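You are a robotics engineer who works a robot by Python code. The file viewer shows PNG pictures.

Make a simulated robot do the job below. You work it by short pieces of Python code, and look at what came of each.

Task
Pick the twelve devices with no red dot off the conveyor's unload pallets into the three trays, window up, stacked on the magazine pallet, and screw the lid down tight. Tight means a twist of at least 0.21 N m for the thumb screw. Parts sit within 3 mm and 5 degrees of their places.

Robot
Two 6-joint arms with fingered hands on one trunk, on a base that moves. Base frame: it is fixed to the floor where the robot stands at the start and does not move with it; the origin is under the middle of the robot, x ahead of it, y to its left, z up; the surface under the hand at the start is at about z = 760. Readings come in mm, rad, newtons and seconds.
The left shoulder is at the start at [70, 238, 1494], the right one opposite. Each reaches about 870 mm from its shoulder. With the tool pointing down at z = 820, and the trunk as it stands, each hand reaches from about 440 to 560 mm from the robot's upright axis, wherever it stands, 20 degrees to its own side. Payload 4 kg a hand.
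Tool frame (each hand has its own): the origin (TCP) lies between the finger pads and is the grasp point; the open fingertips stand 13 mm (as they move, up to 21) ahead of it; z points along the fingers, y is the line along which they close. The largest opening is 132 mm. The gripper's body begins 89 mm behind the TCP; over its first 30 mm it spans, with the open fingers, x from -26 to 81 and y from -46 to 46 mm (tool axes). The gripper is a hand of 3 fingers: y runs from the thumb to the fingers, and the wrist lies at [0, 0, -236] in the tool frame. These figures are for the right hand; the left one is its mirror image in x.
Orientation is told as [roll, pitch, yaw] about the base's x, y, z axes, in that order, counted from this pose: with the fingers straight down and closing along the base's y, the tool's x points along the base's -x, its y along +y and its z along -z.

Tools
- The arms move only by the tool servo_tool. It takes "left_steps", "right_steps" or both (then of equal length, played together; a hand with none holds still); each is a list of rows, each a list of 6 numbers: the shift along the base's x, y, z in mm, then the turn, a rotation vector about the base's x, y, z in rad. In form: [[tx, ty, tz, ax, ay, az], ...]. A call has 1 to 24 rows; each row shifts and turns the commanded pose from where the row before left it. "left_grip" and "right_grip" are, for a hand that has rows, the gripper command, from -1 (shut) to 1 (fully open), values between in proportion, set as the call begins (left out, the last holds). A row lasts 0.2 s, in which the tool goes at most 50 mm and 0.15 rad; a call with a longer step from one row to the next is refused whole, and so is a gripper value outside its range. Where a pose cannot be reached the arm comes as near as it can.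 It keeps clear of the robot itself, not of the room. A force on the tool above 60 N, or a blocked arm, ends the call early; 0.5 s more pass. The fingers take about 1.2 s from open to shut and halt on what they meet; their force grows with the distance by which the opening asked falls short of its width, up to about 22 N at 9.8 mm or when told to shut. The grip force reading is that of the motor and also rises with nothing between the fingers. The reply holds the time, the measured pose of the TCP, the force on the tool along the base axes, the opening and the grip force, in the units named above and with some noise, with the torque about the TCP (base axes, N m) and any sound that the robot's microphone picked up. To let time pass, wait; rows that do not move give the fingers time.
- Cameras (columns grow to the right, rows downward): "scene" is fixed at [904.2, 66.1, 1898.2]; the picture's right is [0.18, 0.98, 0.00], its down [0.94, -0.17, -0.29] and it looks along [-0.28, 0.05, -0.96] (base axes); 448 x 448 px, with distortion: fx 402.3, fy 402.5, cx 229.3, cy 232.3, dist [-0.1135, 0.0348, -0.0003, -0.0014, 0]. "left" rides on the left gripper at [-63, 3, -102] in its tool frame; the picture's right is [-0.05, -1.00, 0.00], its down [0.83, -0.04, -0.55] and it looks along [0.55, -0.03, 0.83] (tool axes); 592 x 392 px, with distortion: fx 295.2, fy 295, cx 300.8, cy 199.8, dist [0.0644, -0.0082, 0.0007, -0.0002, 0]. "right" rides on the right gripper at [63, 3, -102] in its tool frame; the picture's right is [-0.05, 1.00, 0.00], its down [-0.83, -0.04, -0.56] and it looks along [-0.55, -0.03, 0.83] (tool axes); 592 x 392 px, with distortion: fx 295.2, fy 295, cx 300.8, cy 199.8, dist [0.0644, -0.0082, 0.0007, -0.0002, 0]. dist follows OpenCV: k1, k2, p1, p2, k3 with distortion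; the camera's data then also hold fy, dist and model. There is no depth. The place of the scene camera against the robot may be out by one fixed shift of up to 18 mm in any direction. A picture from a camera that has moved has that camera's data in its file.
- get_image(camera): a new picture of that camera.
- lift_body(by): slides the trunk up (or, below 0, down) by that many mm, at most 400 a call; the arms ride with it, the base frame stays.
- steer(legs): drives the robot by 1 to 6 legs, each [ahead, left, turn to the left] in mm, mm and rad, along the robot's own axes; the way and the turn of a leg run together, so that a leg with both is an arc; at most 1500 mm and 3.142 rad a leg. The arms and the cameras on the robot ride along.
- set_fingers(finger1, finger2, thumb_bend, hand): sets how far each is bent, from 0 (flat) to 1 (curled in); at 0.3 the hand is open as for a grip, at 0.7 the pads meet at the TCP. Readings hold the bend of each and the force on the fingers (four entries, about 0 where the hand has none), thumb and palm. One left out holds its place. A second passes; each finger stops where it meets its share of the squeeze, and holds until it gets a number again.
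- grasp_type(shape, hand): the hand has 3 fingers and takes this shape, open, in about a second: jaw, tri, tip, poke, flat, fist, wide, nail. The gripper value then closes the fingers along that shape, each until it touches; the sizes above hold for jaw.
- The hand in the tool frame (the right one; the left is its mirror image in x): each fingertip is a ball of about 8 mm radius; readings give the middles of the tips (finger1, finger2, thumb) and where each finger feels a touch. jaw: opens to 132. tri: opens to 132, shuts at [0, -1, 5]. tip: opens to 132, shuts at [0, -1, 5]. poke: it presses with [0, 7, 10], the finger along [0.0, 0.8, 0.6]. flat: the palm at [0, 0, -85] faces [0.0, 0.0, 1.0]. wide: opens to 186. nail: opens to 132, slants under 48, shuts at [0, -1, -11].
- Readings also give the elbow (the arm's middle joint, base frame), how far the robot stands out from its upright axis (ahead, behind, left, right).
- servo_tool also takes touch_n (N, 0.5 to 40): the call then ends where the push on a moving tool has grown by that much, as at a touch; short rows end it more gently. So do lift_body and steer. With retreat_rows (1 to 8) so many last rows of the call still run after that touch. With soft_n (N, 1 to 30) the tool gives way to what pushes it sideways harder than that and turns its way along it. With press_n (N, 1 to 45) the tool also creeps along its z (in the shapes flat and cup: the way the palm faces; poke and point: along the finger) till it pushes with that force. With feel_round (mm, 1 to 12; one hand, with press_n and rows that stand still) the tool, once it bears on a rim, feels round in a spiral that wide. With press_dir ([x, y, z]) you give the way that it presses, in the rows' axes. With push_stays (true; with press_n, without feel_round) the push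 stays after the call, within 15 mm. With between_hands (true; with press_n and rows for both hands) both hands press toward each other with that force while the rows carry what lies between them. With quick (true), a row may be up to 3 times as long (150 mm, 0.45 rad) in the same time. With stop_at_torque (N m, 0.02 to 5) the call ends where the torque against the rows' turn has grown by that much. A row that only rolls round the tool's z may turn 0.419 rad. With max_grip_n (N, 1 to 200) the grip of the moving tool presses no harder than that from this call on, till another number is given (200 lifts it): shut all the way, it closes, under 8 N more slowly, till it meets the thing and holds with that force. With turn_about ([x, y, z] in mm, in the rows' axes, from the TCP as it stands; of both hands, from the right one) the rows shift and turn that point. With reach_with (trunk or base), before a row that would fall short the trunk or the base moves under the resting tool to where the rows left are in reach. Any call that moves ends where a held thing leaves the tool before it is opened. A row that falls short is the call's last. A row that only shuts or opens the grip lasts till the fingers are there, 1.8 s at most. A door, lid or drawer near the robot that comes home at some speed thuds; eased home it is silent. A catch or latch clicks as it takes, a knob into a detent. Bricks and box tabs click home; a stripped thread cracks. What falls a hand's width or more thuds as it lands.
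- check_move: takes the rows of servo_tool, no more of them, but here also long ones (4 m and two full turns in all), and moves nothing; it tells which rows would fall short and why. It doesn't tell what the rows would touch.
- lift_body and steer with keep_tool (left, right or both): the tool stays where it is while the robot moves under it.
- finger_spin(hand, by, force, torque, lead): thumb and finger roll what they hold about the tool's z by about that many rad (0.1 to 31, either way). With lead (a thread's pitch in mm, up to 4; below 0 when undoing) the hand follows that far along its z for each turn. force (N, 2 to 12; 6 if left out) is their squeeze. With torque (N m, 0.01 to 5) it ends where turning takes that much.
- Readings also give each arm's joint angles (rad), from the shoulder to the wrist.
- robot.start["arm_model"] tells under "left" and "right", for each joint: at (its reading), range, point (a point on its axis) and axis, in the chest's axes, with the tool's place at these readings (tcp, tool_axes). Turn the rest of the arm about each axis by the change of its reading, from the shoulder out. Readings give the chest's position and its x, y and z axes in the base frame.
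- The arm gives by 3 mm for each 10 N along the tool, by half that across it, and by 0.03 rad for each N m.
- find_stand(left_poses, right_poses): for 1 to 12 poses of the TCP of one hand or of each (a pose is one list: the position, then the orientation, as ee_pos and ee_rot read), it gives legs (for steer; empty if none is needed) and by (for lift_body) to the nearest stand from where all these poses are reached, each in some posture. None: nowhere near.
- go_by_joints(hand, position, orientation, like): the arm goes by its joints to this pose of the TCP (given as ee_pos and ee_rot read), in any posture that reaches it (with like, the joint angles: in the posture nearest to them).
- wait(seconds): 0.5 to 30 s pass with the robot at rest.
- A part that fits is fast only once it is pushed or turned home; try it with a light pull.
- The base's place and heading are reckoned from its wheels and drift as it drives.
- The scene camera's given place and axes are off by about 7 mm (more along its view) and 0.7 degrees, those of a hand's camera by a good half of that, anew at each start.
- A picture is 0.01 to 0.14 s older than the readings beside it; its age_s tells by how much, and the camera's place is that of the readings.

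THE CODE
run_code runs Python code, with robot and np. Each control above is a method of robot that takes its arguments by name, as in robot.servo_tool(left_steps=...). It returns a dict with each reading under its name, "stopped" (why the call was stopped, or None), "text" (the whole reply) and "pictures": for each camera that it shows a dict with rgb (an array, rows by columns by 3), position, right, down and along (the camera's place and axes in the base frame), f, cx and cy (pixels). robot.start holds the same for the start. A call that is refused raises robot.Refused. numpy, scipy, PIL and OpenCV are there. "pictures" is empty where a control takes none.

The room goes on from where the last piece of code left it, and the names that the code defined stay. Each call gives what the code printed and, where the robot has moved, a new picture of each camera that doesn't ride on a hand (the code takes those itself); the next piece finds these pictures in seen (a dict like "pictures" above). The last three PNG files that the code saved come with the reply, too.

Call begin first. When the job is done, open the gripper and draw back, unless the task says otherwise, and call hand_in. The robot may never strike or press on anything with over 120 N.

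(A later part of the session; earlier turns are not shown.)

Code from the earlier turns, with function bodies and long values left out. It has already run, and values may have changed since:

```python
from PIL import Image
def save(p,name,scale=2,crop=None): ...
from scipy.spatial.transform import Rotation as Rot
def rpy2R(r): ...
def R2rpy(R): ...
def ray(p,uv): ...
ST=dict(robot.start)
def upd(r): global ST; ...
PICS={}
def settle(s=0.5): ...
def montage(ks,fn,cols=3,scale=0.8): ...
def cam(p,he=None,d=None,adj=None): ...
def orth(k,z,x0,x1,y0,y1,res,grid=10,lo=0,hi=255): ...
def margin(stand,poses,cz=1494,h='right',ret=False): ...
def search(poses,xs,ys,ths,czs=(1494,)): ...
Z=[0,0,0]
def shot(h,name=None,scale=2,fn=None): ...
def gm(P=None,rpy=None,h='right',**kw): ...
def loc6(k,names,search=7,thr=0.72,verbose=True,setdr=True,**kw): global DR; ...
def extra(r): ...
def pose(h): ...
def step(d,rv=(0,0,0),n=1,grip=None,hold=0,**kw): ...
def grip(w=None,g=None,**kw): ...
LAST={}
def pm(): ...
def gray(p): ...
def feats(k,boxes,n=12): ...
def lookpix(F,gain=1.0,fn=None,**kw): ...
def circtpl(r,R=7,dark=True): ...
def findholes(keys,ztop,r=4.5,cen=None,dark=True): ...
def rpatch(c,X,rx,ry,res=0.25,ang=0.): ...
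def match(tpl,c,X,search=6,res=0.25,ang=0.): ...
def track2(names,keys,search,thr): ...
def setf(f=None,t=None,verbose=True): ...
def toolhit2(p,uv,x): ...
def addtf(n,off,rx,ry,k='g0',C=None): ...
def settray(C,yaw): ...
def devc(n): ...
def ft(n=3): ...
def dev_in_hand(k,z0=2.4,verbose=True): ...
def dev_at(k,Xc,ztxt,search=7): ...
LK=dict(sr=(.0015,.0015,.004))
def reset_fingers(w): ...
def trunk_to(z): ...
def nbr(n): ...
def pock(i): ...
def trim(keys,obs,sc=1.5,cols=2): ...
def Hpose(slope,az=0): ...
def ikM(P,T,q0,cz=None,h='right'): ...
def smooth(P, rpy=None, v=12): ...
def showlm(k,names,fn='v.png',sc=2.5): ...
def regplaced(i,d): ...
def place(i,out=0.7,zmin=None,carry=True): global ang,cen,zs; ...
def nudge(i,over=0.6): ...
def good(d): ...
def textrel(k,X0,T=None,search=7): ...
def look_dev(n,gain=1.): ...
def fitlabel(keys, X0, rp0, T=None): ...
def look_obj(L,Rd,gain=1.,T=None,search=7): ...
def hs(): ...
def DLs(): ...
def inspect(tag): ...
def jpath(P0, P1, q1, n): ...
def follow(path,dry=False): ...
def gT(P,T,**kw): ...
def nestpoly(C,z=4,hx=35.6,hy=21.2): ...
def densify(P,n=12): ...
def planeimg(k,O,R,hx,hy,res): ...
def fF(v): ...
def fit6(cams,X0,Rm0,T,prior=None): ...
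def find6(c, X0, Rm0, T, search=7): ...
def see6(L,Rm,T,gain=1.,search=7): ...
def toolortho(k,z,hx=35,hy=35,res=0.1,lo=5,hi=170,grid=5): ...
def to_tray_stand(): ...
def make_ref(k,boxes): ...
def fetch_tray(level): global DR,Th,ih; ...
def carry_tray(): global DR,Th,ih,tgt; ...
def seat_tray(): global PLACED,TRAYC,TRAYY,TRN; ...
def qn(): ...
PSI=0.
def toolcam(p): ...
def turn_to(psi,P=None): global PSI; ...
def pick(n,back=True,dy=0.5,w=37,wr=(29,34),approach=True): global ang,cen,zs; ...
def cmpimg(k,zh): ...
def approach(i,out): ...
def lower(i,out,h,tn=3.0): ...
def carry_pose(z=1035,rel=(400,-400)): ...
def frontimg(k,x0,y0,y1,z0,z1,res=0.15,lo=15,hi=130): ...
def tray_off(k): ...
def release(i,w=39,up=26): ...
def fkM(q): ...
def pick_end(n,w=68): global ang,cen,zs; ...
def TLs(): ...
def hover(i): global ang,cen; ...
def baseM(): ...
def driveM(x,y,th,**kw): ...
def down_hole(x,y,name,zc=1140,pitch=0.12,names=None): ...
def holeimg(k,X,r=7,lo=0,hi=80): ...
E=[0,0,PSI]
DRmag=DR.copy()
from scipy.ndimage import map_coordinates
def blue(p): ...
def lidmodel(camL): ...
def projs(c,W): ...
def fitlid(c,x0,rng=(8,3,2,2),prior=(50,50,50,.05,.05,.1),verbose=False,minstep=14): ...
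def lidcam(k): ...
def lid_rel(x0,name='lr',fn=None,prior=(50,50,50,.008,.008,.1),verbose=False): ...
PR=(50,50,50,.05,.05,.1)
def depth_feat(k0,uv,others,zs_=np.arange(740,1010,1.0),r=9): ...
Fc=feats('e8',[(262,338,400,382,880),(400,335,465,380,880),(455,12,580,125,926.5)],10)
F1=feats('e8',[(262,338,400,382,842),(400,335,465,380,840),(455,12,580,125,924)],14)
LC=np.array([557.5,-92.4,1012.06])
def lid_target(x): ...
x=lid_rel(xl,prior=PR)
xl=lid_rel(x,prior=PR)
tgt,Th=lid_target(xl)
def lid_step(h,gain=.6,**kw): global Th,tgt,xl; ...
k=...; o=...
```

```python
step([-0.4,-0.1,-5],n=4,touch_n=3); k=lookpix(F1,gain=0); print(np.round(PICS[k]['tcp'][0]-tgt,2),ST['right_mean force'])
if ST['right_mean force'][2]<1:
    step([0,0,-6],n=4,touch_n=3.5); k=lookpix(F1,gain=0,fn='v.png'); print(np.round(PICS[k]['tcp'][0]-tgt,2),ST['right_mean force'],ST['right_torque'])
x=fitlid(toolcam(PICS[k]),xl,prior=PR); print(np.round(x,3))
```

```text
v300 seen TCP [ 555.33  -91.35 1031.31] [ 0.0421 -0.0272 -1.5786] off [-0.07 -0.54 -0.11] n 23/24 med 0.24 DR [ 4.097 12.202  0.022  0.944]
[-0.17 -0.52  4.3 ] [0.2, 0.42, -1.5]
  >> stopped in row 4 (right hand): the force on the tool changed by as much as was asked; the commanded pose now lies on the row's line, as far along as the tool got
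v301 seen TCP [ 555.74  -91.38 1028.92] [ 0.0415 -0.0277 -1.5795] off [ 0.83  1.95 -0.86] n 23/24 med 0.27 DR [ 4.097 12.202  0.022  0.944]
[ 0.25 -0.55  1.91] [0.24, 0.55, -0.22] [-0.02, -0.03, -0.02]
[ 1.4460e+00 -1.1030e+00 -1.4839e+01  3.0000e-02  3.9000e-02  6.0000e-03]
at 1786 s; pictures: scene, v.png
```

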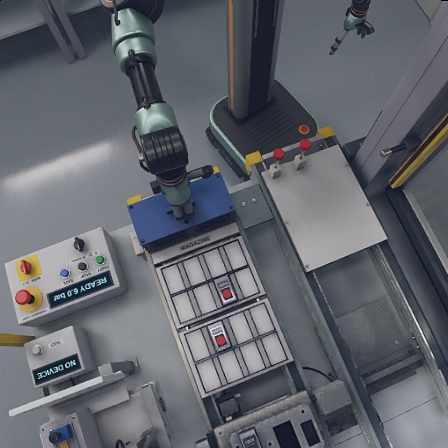

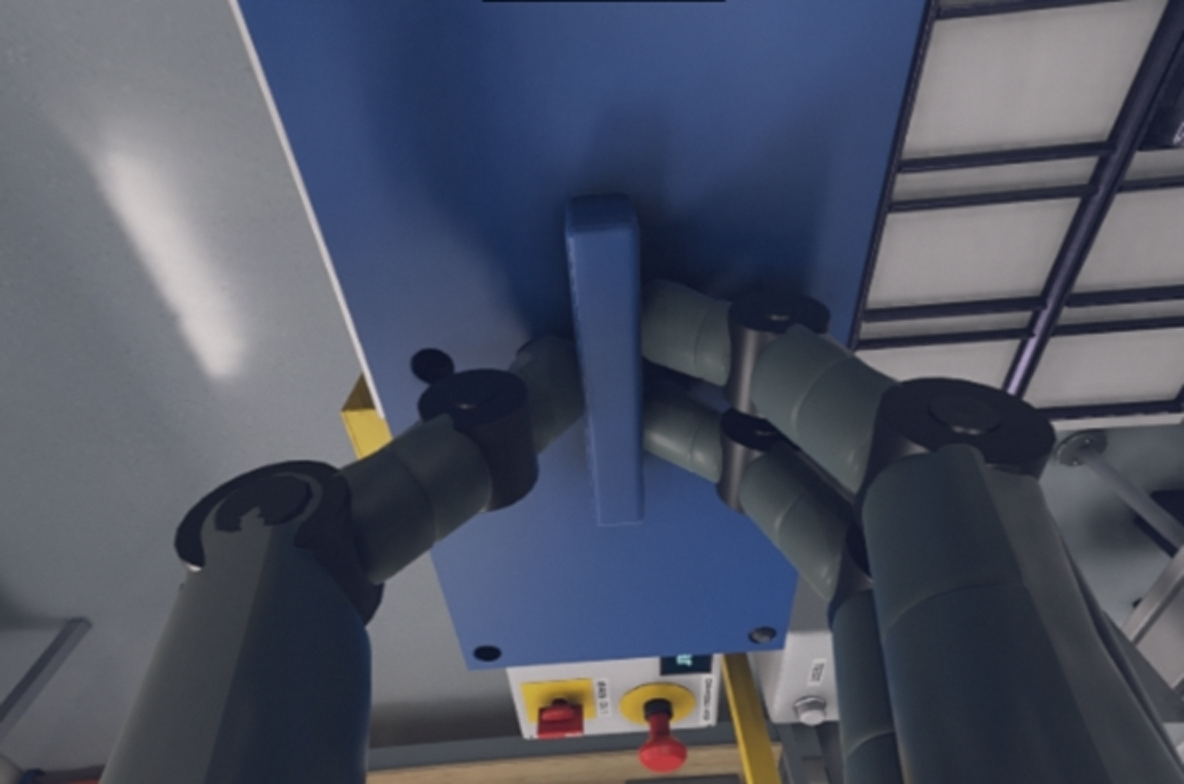

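```python
step([0,0.2,-2.5],n=3,touch_n=3.5); k=lookpix(F1,gain=0); print(np.round(PICS[k]['tcp'][0]-tgt,2),ST['right_mean force'],ST['right_torque'])
grip(14); settle(); grip(30); settle(); step([0,0,22],n=4); grip(g=1); gm([557.5,-92.6,1050],E)
def lid_meas(name,fn=None):
    k=lookpix(F1,gain=.6,fn=fn); PICS[name]=PICS[k]; x=fitlid(cam(k),np.r_[LC,0,0,0],prior=PR); print('   lid',np.round(x[:3]-LC,2),np.round(x[3:],4),LAST['n']); return x
gm([557.5,-92.6,1046],E); x=lid_meas('m1','v.png')
```

```text
>> stopped in row 3 (right hand): the force on the tool changed by as much as was asked; the commanded pose now lies on the row's line, as far along as the tool got
v302 seen TCP [ 555.58  -91.39 1029.03] [ 0.0416 -0.0275 -1.5794] off [ 0.71  1.88 -0.76] n 23/24 med 0.23 DR [ 4.097 12.202  0.022  0.944]
[ 0.09 -0.56  2.02] [-0.1, 0.23, -0.18] [0.03, 0.01, -0.01]
v303 seen TCP [ 558.2   -90.73 1044.6 ] [-4.900e-03  2.000e-04 -1.568e+00] off [ 0.7   1.87 -1.4 ] n 29/29 med 0.14 DR [ 4.345 13.401  0.024  0.102]
   lid [ 0.13 -0.03  2.57] [ 0.0018 -0.0013 -0.0019] 186/198
at 1795 s; pictures: scene, v.png
```

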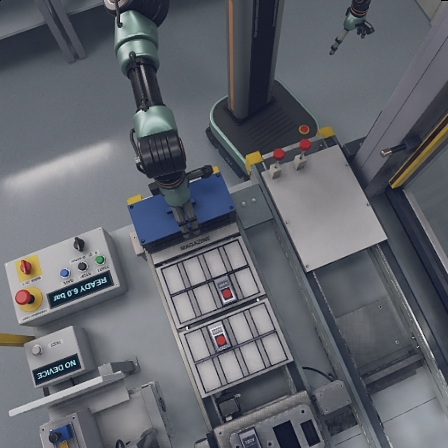

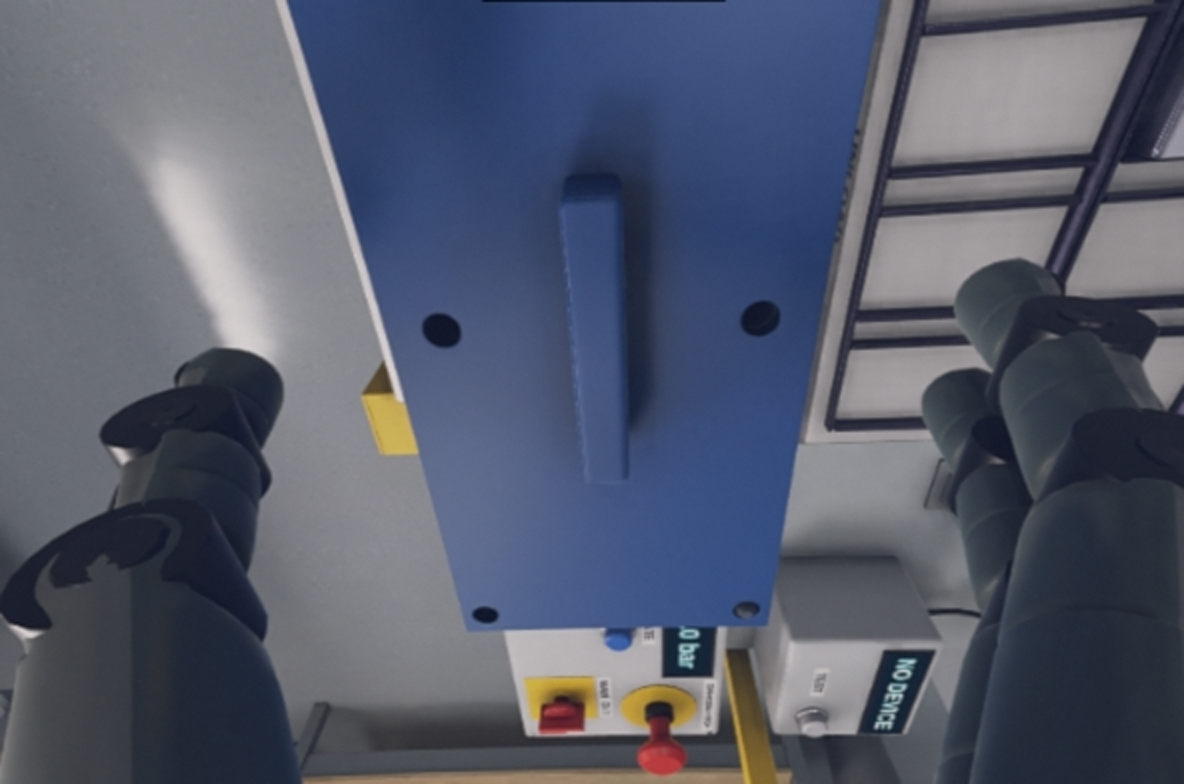

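```python
gm([540,-92,1062],E); turn_to(0.); 
for P,pt in (([430,-92,1062],0),([425,-92,985],-0.35),([425,-92,960],-0.6)): print(ikM(P,rpy2R([0,pt,0]),qn()))
```

```text
(array([-1.07,  1.94,  0.  ,  1.68,  1.79, -0.47, -1.14]), np.float64(86.5), array([[ 193., -106., 1442.],
       [ 435.,  -37., 1248.]]))
(array([-1.1 ,  1.61,  0.  ,  1.72,  1.32, -0.15, -1.06]), np.float64(135.2), array([[ 121.,  -91., 1364.],
       [ 356.,  -43., 1157.]]))
(array([-1.15,  1.56,  0.  ,  1.63, -1.01, -0.38,  1.22]), np.float64(99.4), array([[ 203., -106., 1463.],
       [ 332.,  -86., 1174.]]))
at 1800 s; pictures: scene
```

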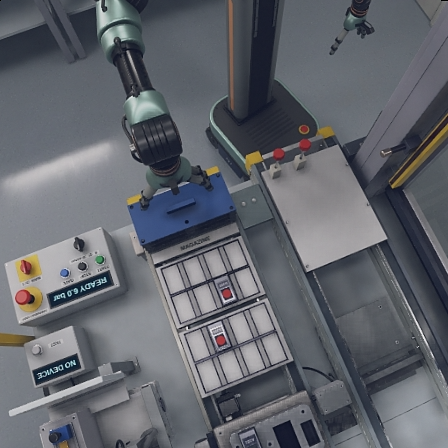

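```python
grip(30); gm([545,-40,1080],Z); carry_pose(1085,(430,-470)); driveM(-130,420,0.26); driveM(-130,200,0.26); pm(); print(baseM(),qn())
gm([420,-92,1060],Z); grip(g=1)
for P,pt in (([425,-92,985],-0.35),([420,-92,975],-0.6)): print(ikM(P,rpy2R([0,pt,0]),qn()))
gm([420,-92,975],[0,-0.55,0],step=12); settle(1); shot('right','side4',fn='v.png',scale=2.5); pm()
print(loc6('side4',['nM','nG','nE'],search=12,setdr=False,verbose=2,sp=(10,10,2),**LK)[0])
Image.fromarray(frontimg('side4',506.6,-215,30,920,1040,lo=15,hi=150)).save('o.png')
```

```text
base C [-1.19529e+02  4.27973e+02  2.38000e-01] front 154 stopped None
base C [-138.649  202.274    0.233] front 134 stopped None
read [ 402.  -149.9 1086.7] [-0.003  0.002 -0.494] F [0.3, 0.3, 0.6] T [0.01, 0.02, -0.03] w 29.7 g 0.2 ff [0.1, 0.1, 0.0, 0.1, 0.0, 0.0] stop None
[-138.93065725  197.95150093    0.25691883] [ 0.084  0.86   0.     1.709  0.871 -1.747 -0.714]
(array([-0.09,  0.56,  0.  ,  1.71,  0.44, -1.27, -1.22]), np.float64(0.0), array([[  31., -180., 1222.],
       [ 337.,  -99., 1207.]]))
(array([-0.27,  0.55,  0.  ,  1.78,  0.28, -0.93, -1.11]), np.float64(0.0), array([[ -19., -189., 1224.],
       [ 280.,  -98., 1170.]]))
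read [418.2 -91.5 976.3] [ 0.001 -0.55  -0.001] F [0.3, -1.1, -0.2] T [-0.01, 0.04, 0.0] w 131.8 g 0.1 ff [0.0, 0.0, 0.0, 0.0, 0.0, 0.0] stop None
side4 TCP [421.53 -88.7  975.92] [ 0.001  -0.5516  0.0007] DR [ 4.345  13.401   0.0239  0.1024] n 3 / 3 med 0.05 ['nM', 'nG', 'nE']
[421.53100205 -88.70059761 975.92494625]
at 1815 s; pictures: scene, v.png, o.png
```

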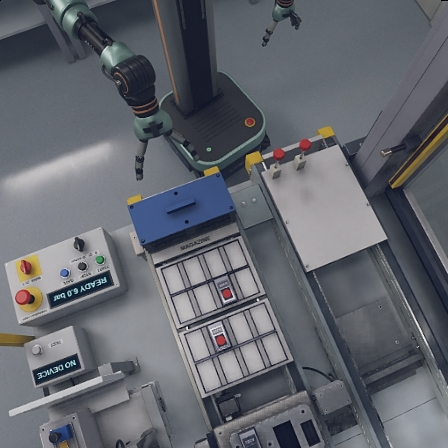

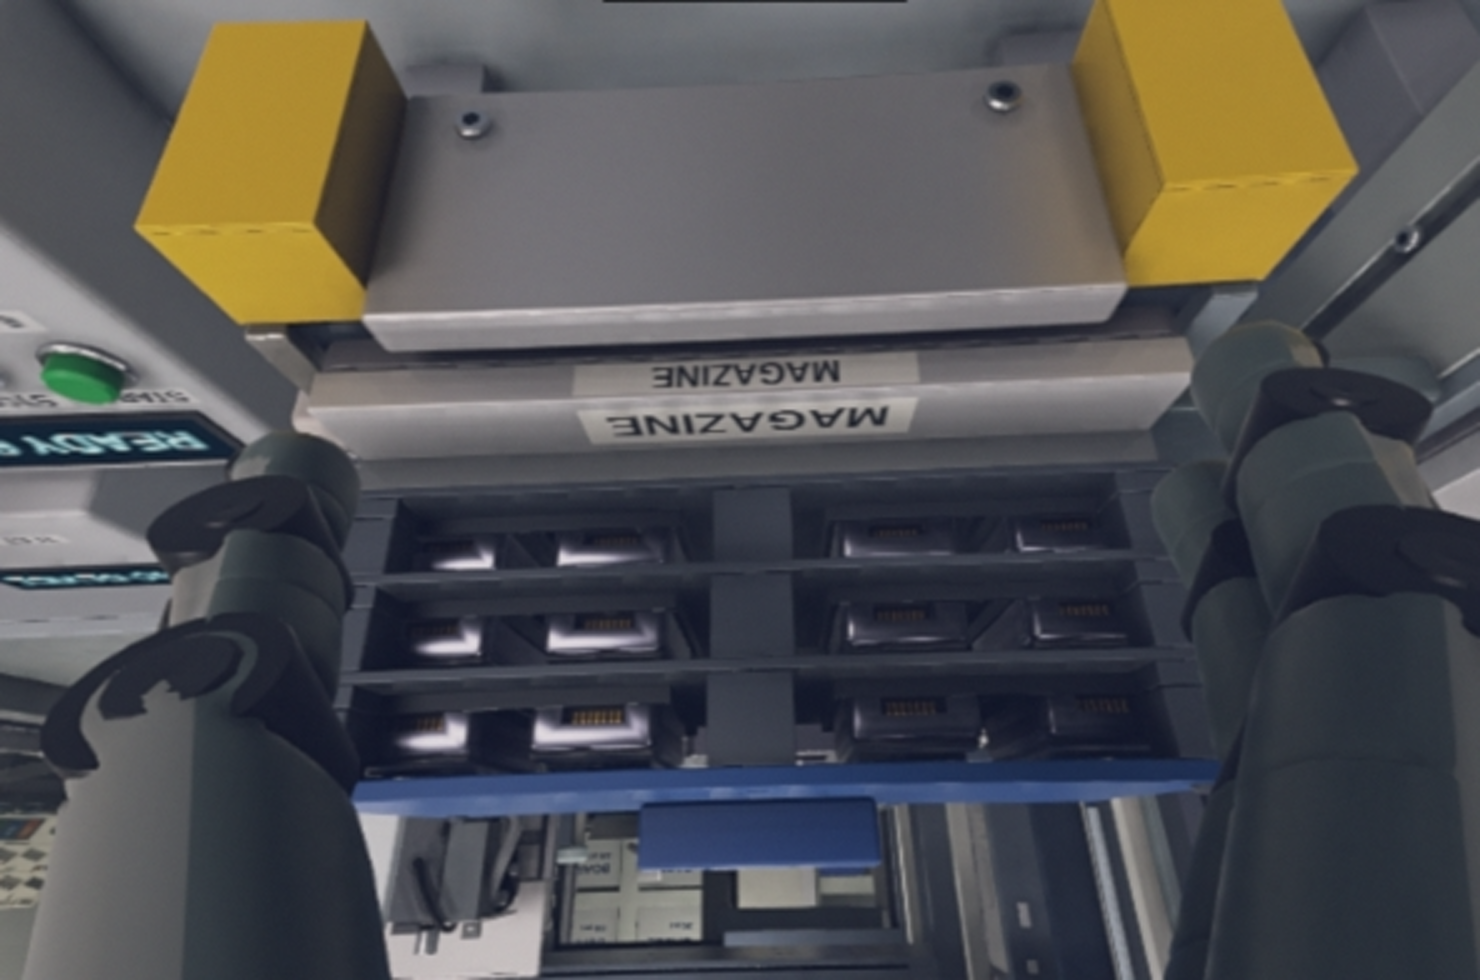

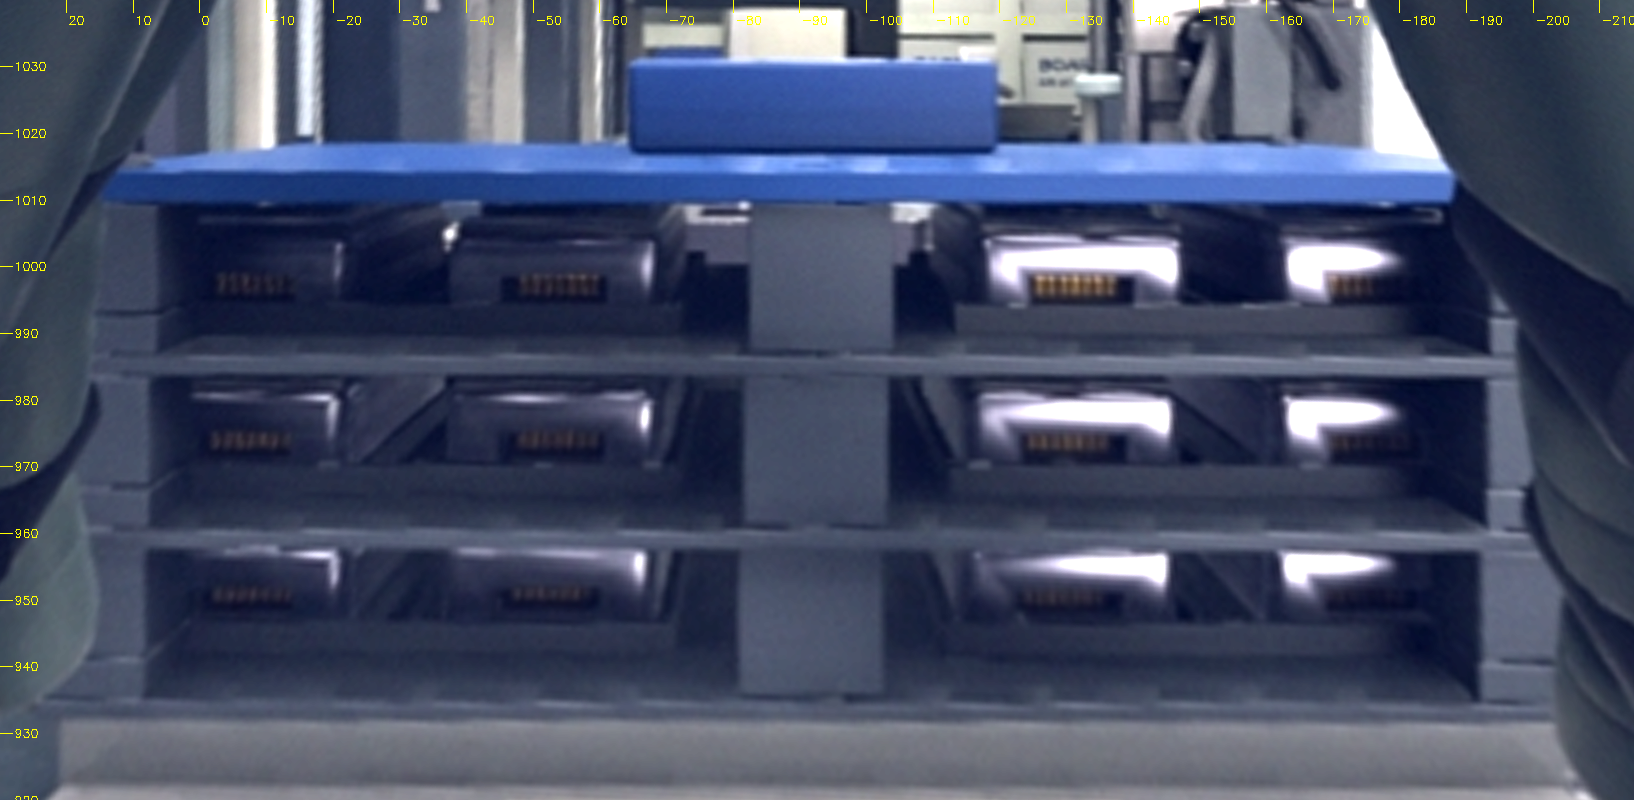

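```python
Image.fromarray(frontimg('side4',507.5,-125,-60,925,1020,0.09)).save('o2.png')
gm([400,-92,1000],[0,-0.55,0],step=12); driveM(-139,440,0.257); print(baseM()); pm()
for nm,P,pt in (('s5',[410,160,985],-0.55),('s6',[410,196,985],-0.55),('s7',[420,196,1040],-0.3)):
    gm(P,[0,pt,0],step=12); settle(1); shot('right',nm); print(qn())
montage(['s5','s6','s7'],'m.png',cols=2,scale=1.4)
```

```text
base C [-1.31615e+02  4.39695e+02  2.30000e-01] front 141 stopped None
[-1.37576528e+02  4.35472208e+02  2.53918827e-01]
read [ 398.6  143.2 1002.1] [-0.001 -0.55  -0.002] F [0.7, 0.4, 0.7] T [0.03, 0.01, 0.01] w 131.8 g 0.2 ff [0.0, 0.0, 0.1, 0.0, 0.1, 0.0] stop None
[-0.269  0.534  0.     1.854  0.274 -1.044 -1.107]
[-0.223  0.382  0.     1.868  0.162 -1.11  -1.162]
[-0.002  0.466  0.     1.869  0.37  -1.552 -1.192]
at 1825 s; pictures: scene, o2.png, m.png
```

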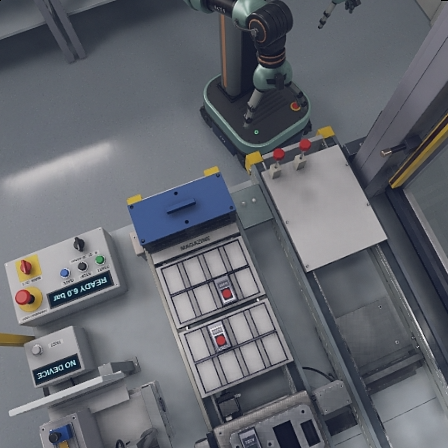

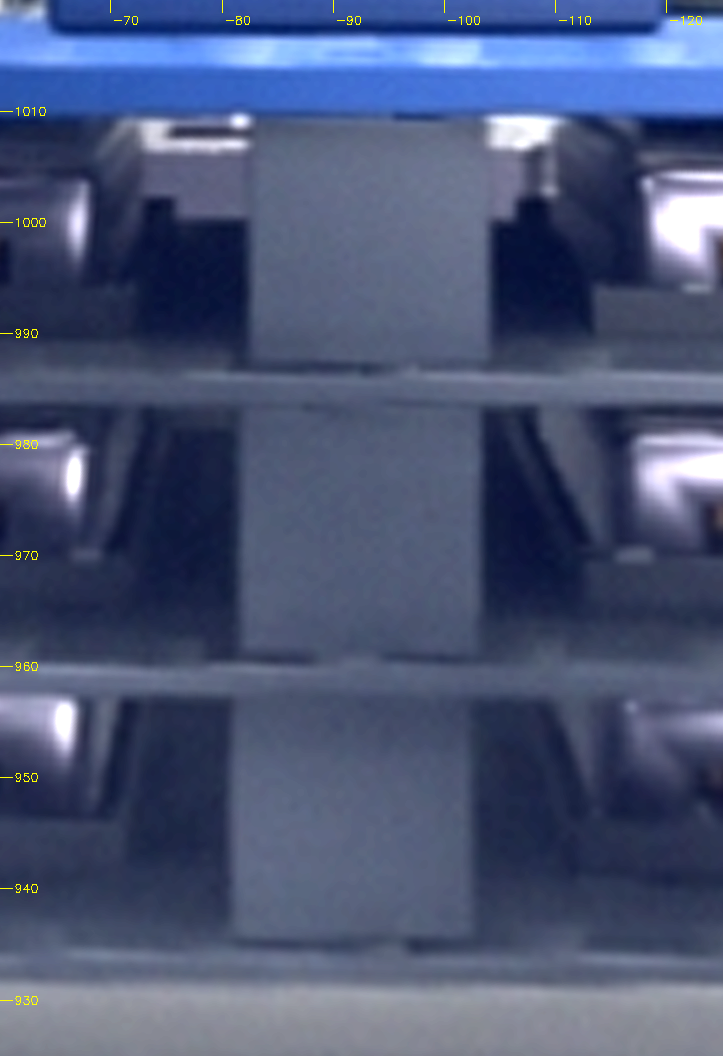

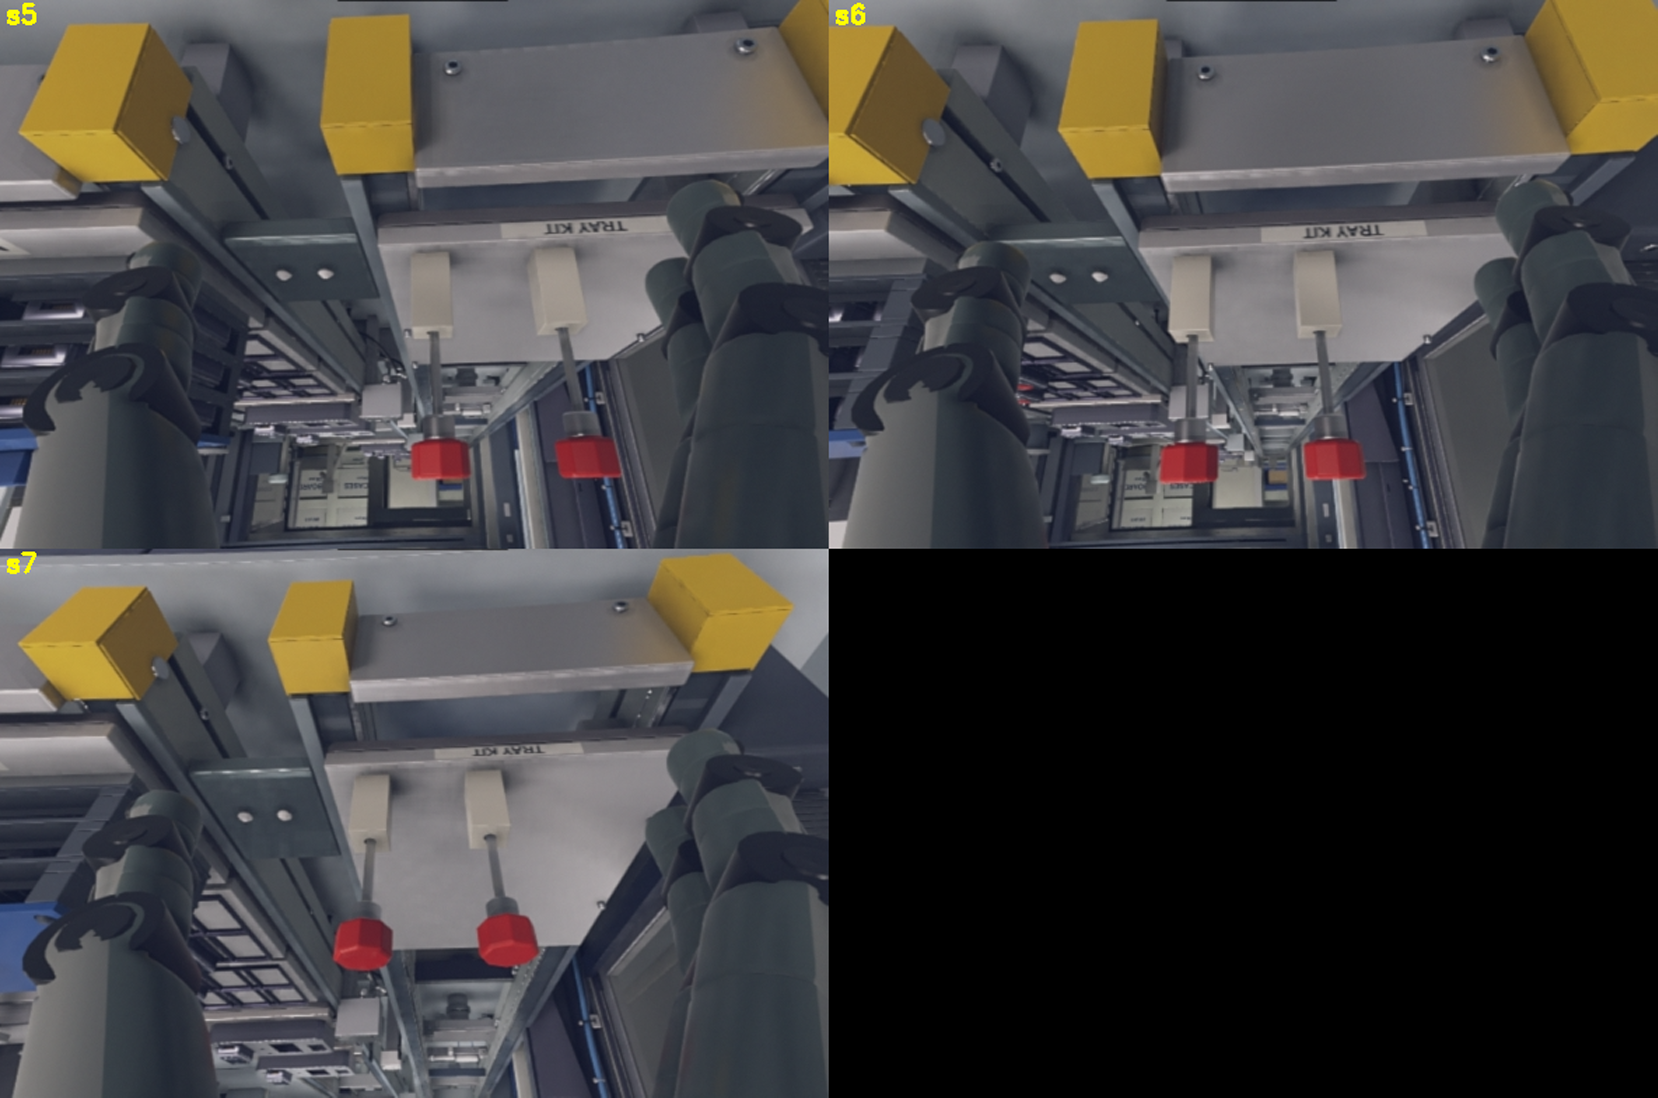

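```python
for k in ['s5','s6','s7']:
    try: print(loc6(k,['W1','W2'],search=14,setdr=False,verbose=2,sp=(8,8,1.0),thr=0.55,sr=(.001,.001,.002))[0])
    except Exception as e: print(k,e)
    PICS[k].pop('adj',None)
Image.fromarray(np.hstack([frontimg(k,521,135,265,910,1070,0.22,lo=20,hi=200) for k in['s5','s6','s7']])).save('o.png')
Image.fromarray(frontimg('s6',521,145,255,965,1060,0.09,lo=20,hi=200)).save('o2.png')
```

```text
s5 TCP [410.1  163.18 985.15] [-0.0032 -0.5504  0.0009] DR [ 4.345  13.401   0.0239  0.1024] n 2 / 2 med 0.23 ['W1', 'W2']
[410.0973651  163.17533849 985.14646942]
s6 TCP [409.6  201.55 984.7 ] [-2.200e-03 -5.511e-01  3.000e-04] DR [ 4.345  13.401   0.0239  0.1024] n 2 / 2 med 0.13 ['W1', 'W2']
[409.60182751 201.54937055 984.70183857]
s7 TCP [ 424.81  197.58 1037.72] [ 0.0033 -0.3036 -0.0037] DR [ 4.345  13.401   0.0239  0.1024] n 2 / 2 med 0.27 ['W1', 'W2']
[ 424.80776448  197.57742537 1037.71954322]
at 1825 s; pictures: o.png, o2.png
```

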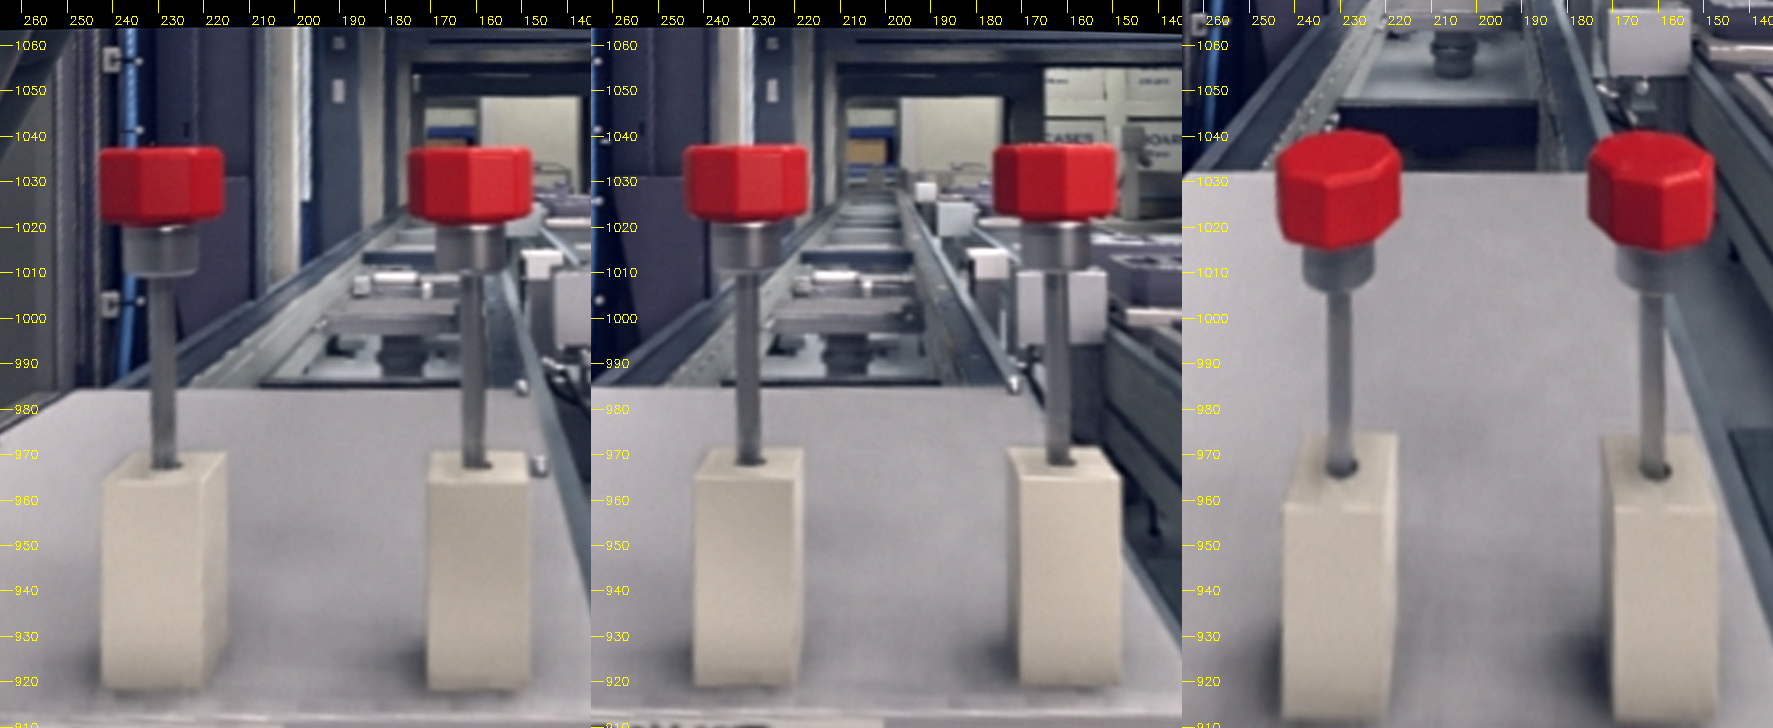

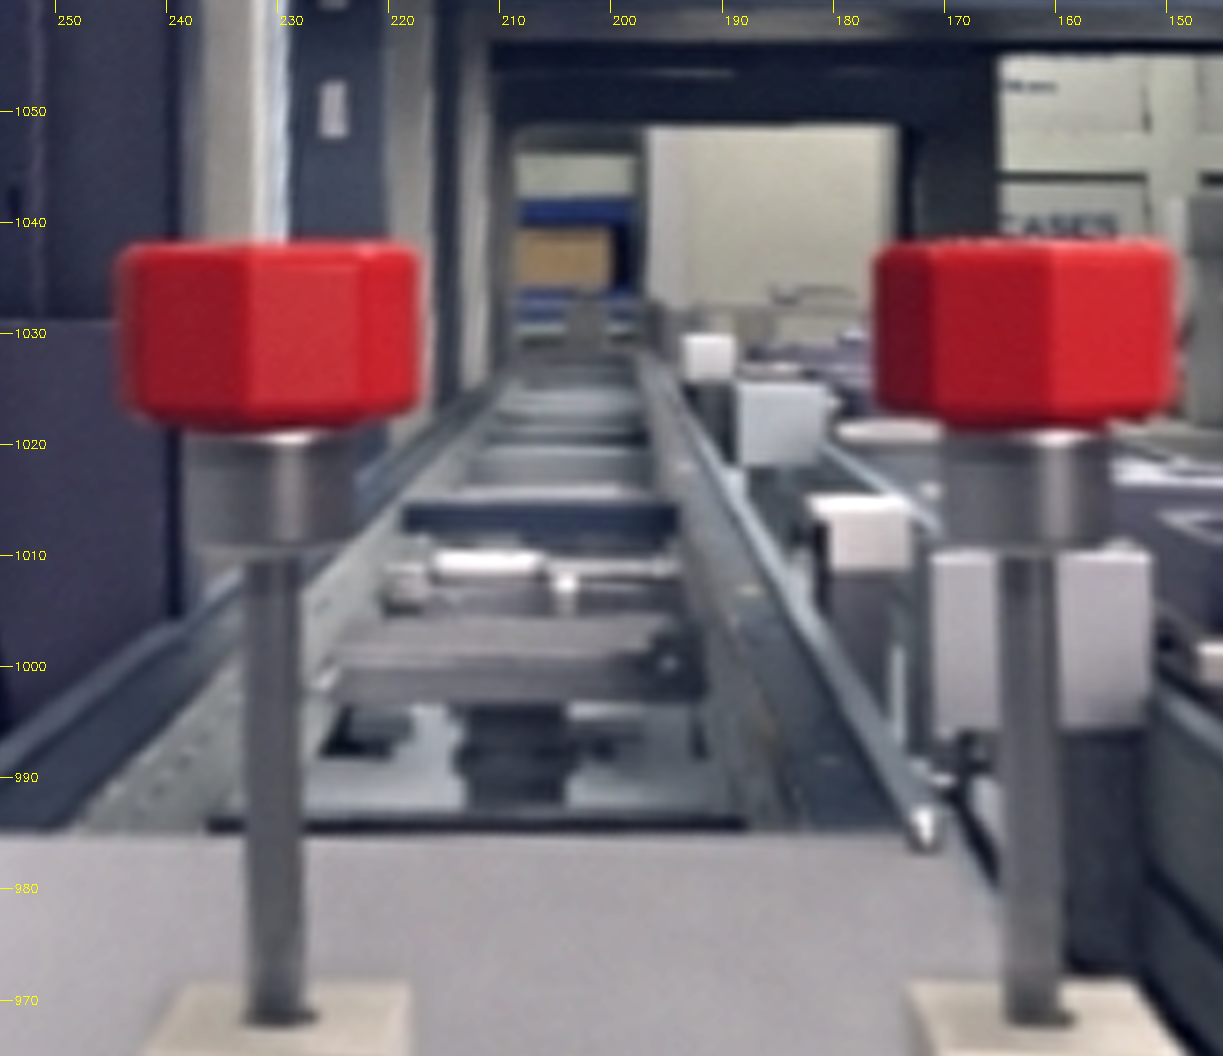

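```python
pS=[([524,162,1035],Z),([524,162,1092],Z),([524,230,1035],Z),([524,230,1092],Z),([520,30,1138],Z),([520,-92,1138],Z),([595,-92,1138],Z),([595,30,1138],Z),([520,-92,1036],Z),([595,-92,1036],Z)]
res=search(pS,[-200,-180,-160,-140,-120,-100,-80,-60,-40],[100,140,180,220,260,300,340,380,420],[0.3,0.4,0.5,0.6,0.7],czs=(1494,)); print(res[:8])
for r_ in margin(res[0][1:4],pS,res[0][4],ret=True): print('  ',r_)
for nm,ps in (('A',[([524,162,1035],Z),([524,162,1092],Z),([595,30,1138],Z),([595,-92,1138],Z),([595,-92,1036],Z)]),('B',[([524,230,1035],Z),([524,230,1092],Z),([520,30,1138],Z),([520,-92,1138],Z),([520,-92,1036],Z)])):
    res=search(ps,[-220,-200,-180,-160,-140,-120,-100,-80,-60,-40],[100,140,180,220,260,300,340,380,420],[0.3,0.4,0.5,0.6,0.7],czs=(1494,)); print(nm,res[:5])
    for r_ in margin(res[0][1:4],ps,res[0][4],ret=True): print('  ',r_)
```

```text
[(np.float64(0.121), -160, 180, 0.6, 1494), (np.float64(0.107), -180, 100, 0.7, 1494), (np.float64(0.096), -140, 260, 0.5, 1494), (np.float64(0.081), -140, 220, 0.5, 1494), (np.float64(0.076), -180, 140, 0.6, 1494), (np.float64(0.062), -160, 140, 0.6, 1494), (np.float64(0.057), -120, 220, 0.5, 1494), (np.float64(0.057), -140, 140, 0.6, 1494)]
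   ([524, 162, 1035], np.float64(0.27), [0.51, 0.36, 0.0, 1.2, 0.31, -1.73, -1.1])
   ([524, 162, 1092], np.float64(0.12), [0.55, 0.39, 0.0, 1.32, 0.35, -1.89, -1.07])
   ([524, 230, 1035], np.float64(0.29), [0.64, 0.21, 0.0, 1.05, 0.17, -1.7, -1.08])
   ([524, 230, 1092], np.float64(0.15), [0.66, 0.23, 0.0, 1.19, 0.19, -1.86, -1.06])
   ([520, 30, 1138], np.float64(0.13), [0.35, 0.82, 0.0, 1.51, 0.8, -1.88, -1.01])
   ([520, -92, 1138], np.float64(0.2), [0.0, 1.25, 0.0, 1.45, 1.25, -1.54, -1.09])
   ([595, -92, 1138], np.float64(0.27), [0.55, 0.92, 0.0, 0.99, 0.75, -1.73, -1.43])
   ([595, 30, 1138], np.float64(0.17), [0.67, 0.68, 0.0, 1.08, 0.53, -1.83, -1.28])
   ([520, -92, 1036], np.float64(0.47), [0.08, 0.98, 0.0, 1.26, 0.98, -1.48, -1.23])
   ([595, -92, 1036], np.float64(0.27), [0.58, 0.79, 0.0, 0.72, 0.64, -1.49, -1.54])
A [(np.float64(0.263), -40, 420, 0.4, 1494), (np.float64(0.199), -120, 300, 0.6, 1494), (np.float64(0.197), -80, 380, 0.5, 1494), (np.float64(0.183), -160, 220, 0.7, 1494), (np.float64(0.173), -80, 340, 0.5, 1494)]
   ([524, 162, 1035], np.float64(0.34), [0.02, 0.76, 0.0, 1.68, 0.76, -1.67, -1.1])
   ([524, 162, 1092], np.float64(0.26), [0.04, 0.88, 0.0, 1.79, 0.9, -1.74, -1.0])
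   ([595, 30, 1138], np.float64(0.33), [0.21, 1.09, 0.0, 1.36, 1.06, -1.68, -1.36])
   ([595, -92, 1138], np.float64(0.27), [0.25, 1.18, 0.0, 0.99, 1.11, -1.58, -1.7])
   ([595, -92, 1036], np.float64(0.26), [0.37, 0.98, 0.0, 0.71, 0.9, -1.42, -1.86])
B [(np.float64(0.21), -220, 180, 0.7, 1494), (np.float64(0.203), -200, 260, 0.6, 1494), (np.float64(0.2), -200, 300, 0.6, 1494), (np.float64(0.188), -220, 260, 0.6, 1494), (np.float64(0.185), -220, 220, 0.6, 1494)]
   ([524, 230, 1035], np.float64(0.31), [0.77, 0.36, 0.0, 0.76, 0.26, -1.57, -1.13])
   ([524, 230, 1092], np.float64(0.26), [0.77, 0.39, 0.0, 0.94, 0.28, -1.74, -1.1])
   ([520, 30, 1138], np.float64(0.22), [0.4, 0.92, 0.0, 1.27, 0.85, -1.78, -1.11])
   ([520, -92, 1138], np.float64(0.21), [0.1, 1.24, 0.0, 1.17, 1.23, -1.54, -1.25])
   ([520, -92, 1036], np.float64(0.45), [0.21, 1.0, 0.0, 0.95, 0.98, -1.43, -1.39])
at 1825 s; pictures: none, as the robot has not moved
```

```python
grip(45); gm([410,110,1095],Z); driveM(-40,420,0.4); print(baseM()); pm(); gm([524,162,1095],Z)
def shape(s):
    r=upd(robot.grasp_type(shape=s,hand='right')); extra(r); return r
for s in ['tri','tip']:
    shape(s); print(s,'open',ST['right_width'],ST['right_fingertips']); grip(34); settle(1); print('   ',ST['right_width'],ft(3).tolist()); shot('right','sh_'+s)
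montage(['sh_tri','sh_tip'],'m.png',cols=2,scale=1.5); print(qn())
```

```text
base C [-3.46190e+01  4.18802e+02  3.81000e-01] front 254 stopped None
[-4.01090774e+01  4.16905138e+02  4.04918827e-01]
read [ 553.2  179.8 1093.8] [0.    0.003 0.147] F [1.1, 0.7, 0.5] T [0.01, 0.03, 0.0] w 44.9 g 0.0 ff [0.0, 0.1, 0.1, 0.0, 0.1, 0.0] stop None
tri open 131.8 [[11.5, 72.5, 5.5], [-12.1, 72.2, 5.9], [0.1, -72.9, 4.9]]
    32.8 [[11.8, 24.2, 5.2], [-12.3, 24.0, 5.4], [0.2, -25.6, 3.6]]
tip open 131.3 [[11.5, 71.4, 5.8], [-12.1, 72.6, 6.6], [-0.4, -72.7, 5.1]]
    33.8 [[12.0, 25.3, 4.9], [-11.5, 24.2, 5.2], [0.4, -25.9, 4.1]]
[ 0.016  0.913  0.     1.817  0.927 -1.737 -0.981]
at 1844 s; pictures: scene, m.png
```

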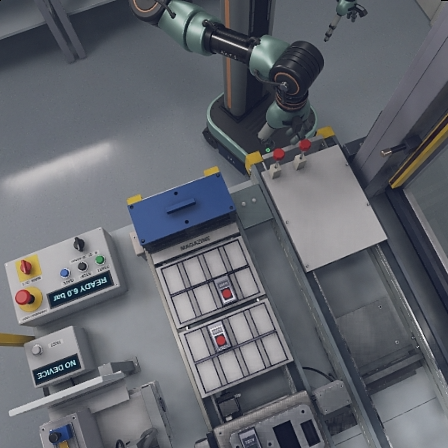

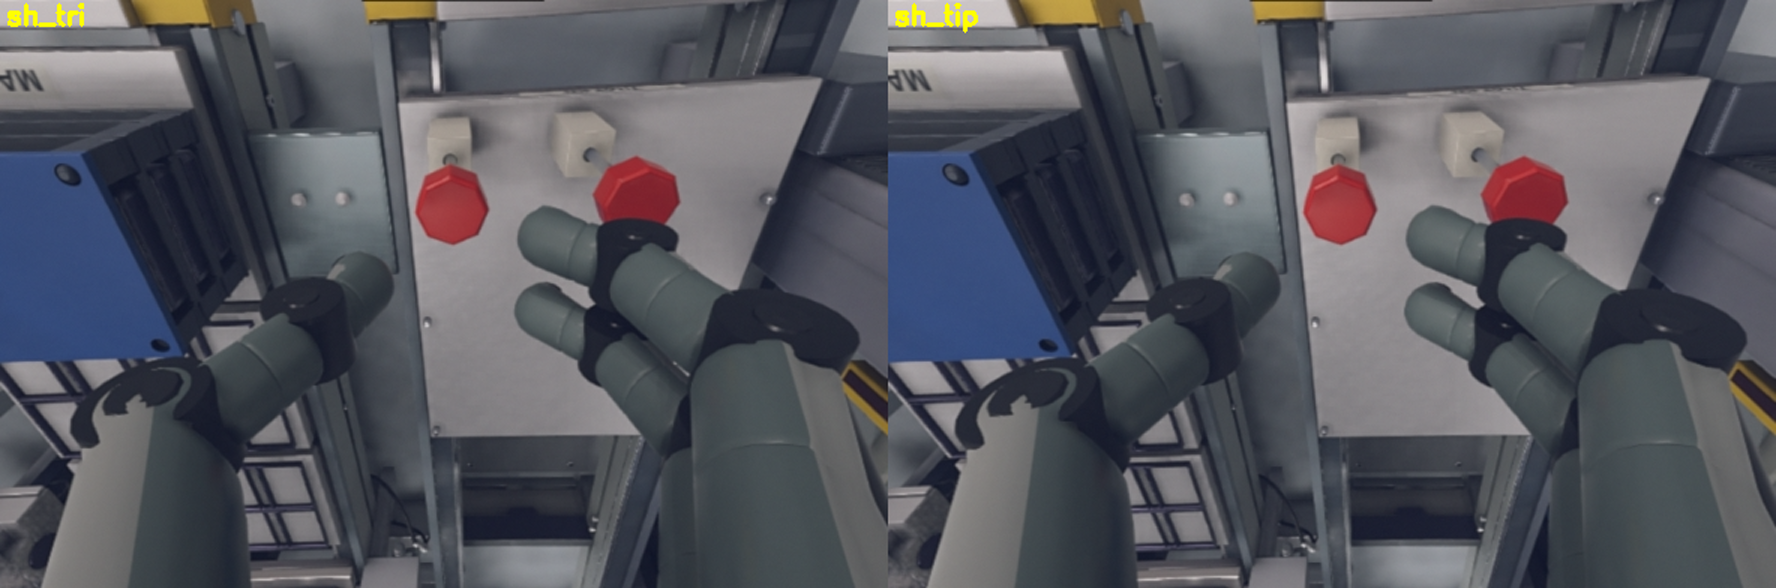

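```python
settle(); shot('right','k0'); gm([524,162,1066],Z,step=8); settle(1); shot('right','k1'); gm([524,196,1075],Z,step=8); settle(1); shot('right','k2')
Image.fromarray(np.hstack([orth(k,1038,500,550,137,187,0.09,5,10,200) for k in('k0','k1')]+[orth('k2',1038,500,550,137,187,0.09,5,10,200)])).save('o.png'); montage(['k1','k2'],'m.png',cols=2,scale=1.5)
```

```text
at 1849 s; pictures: scene, o.png, m.png
```

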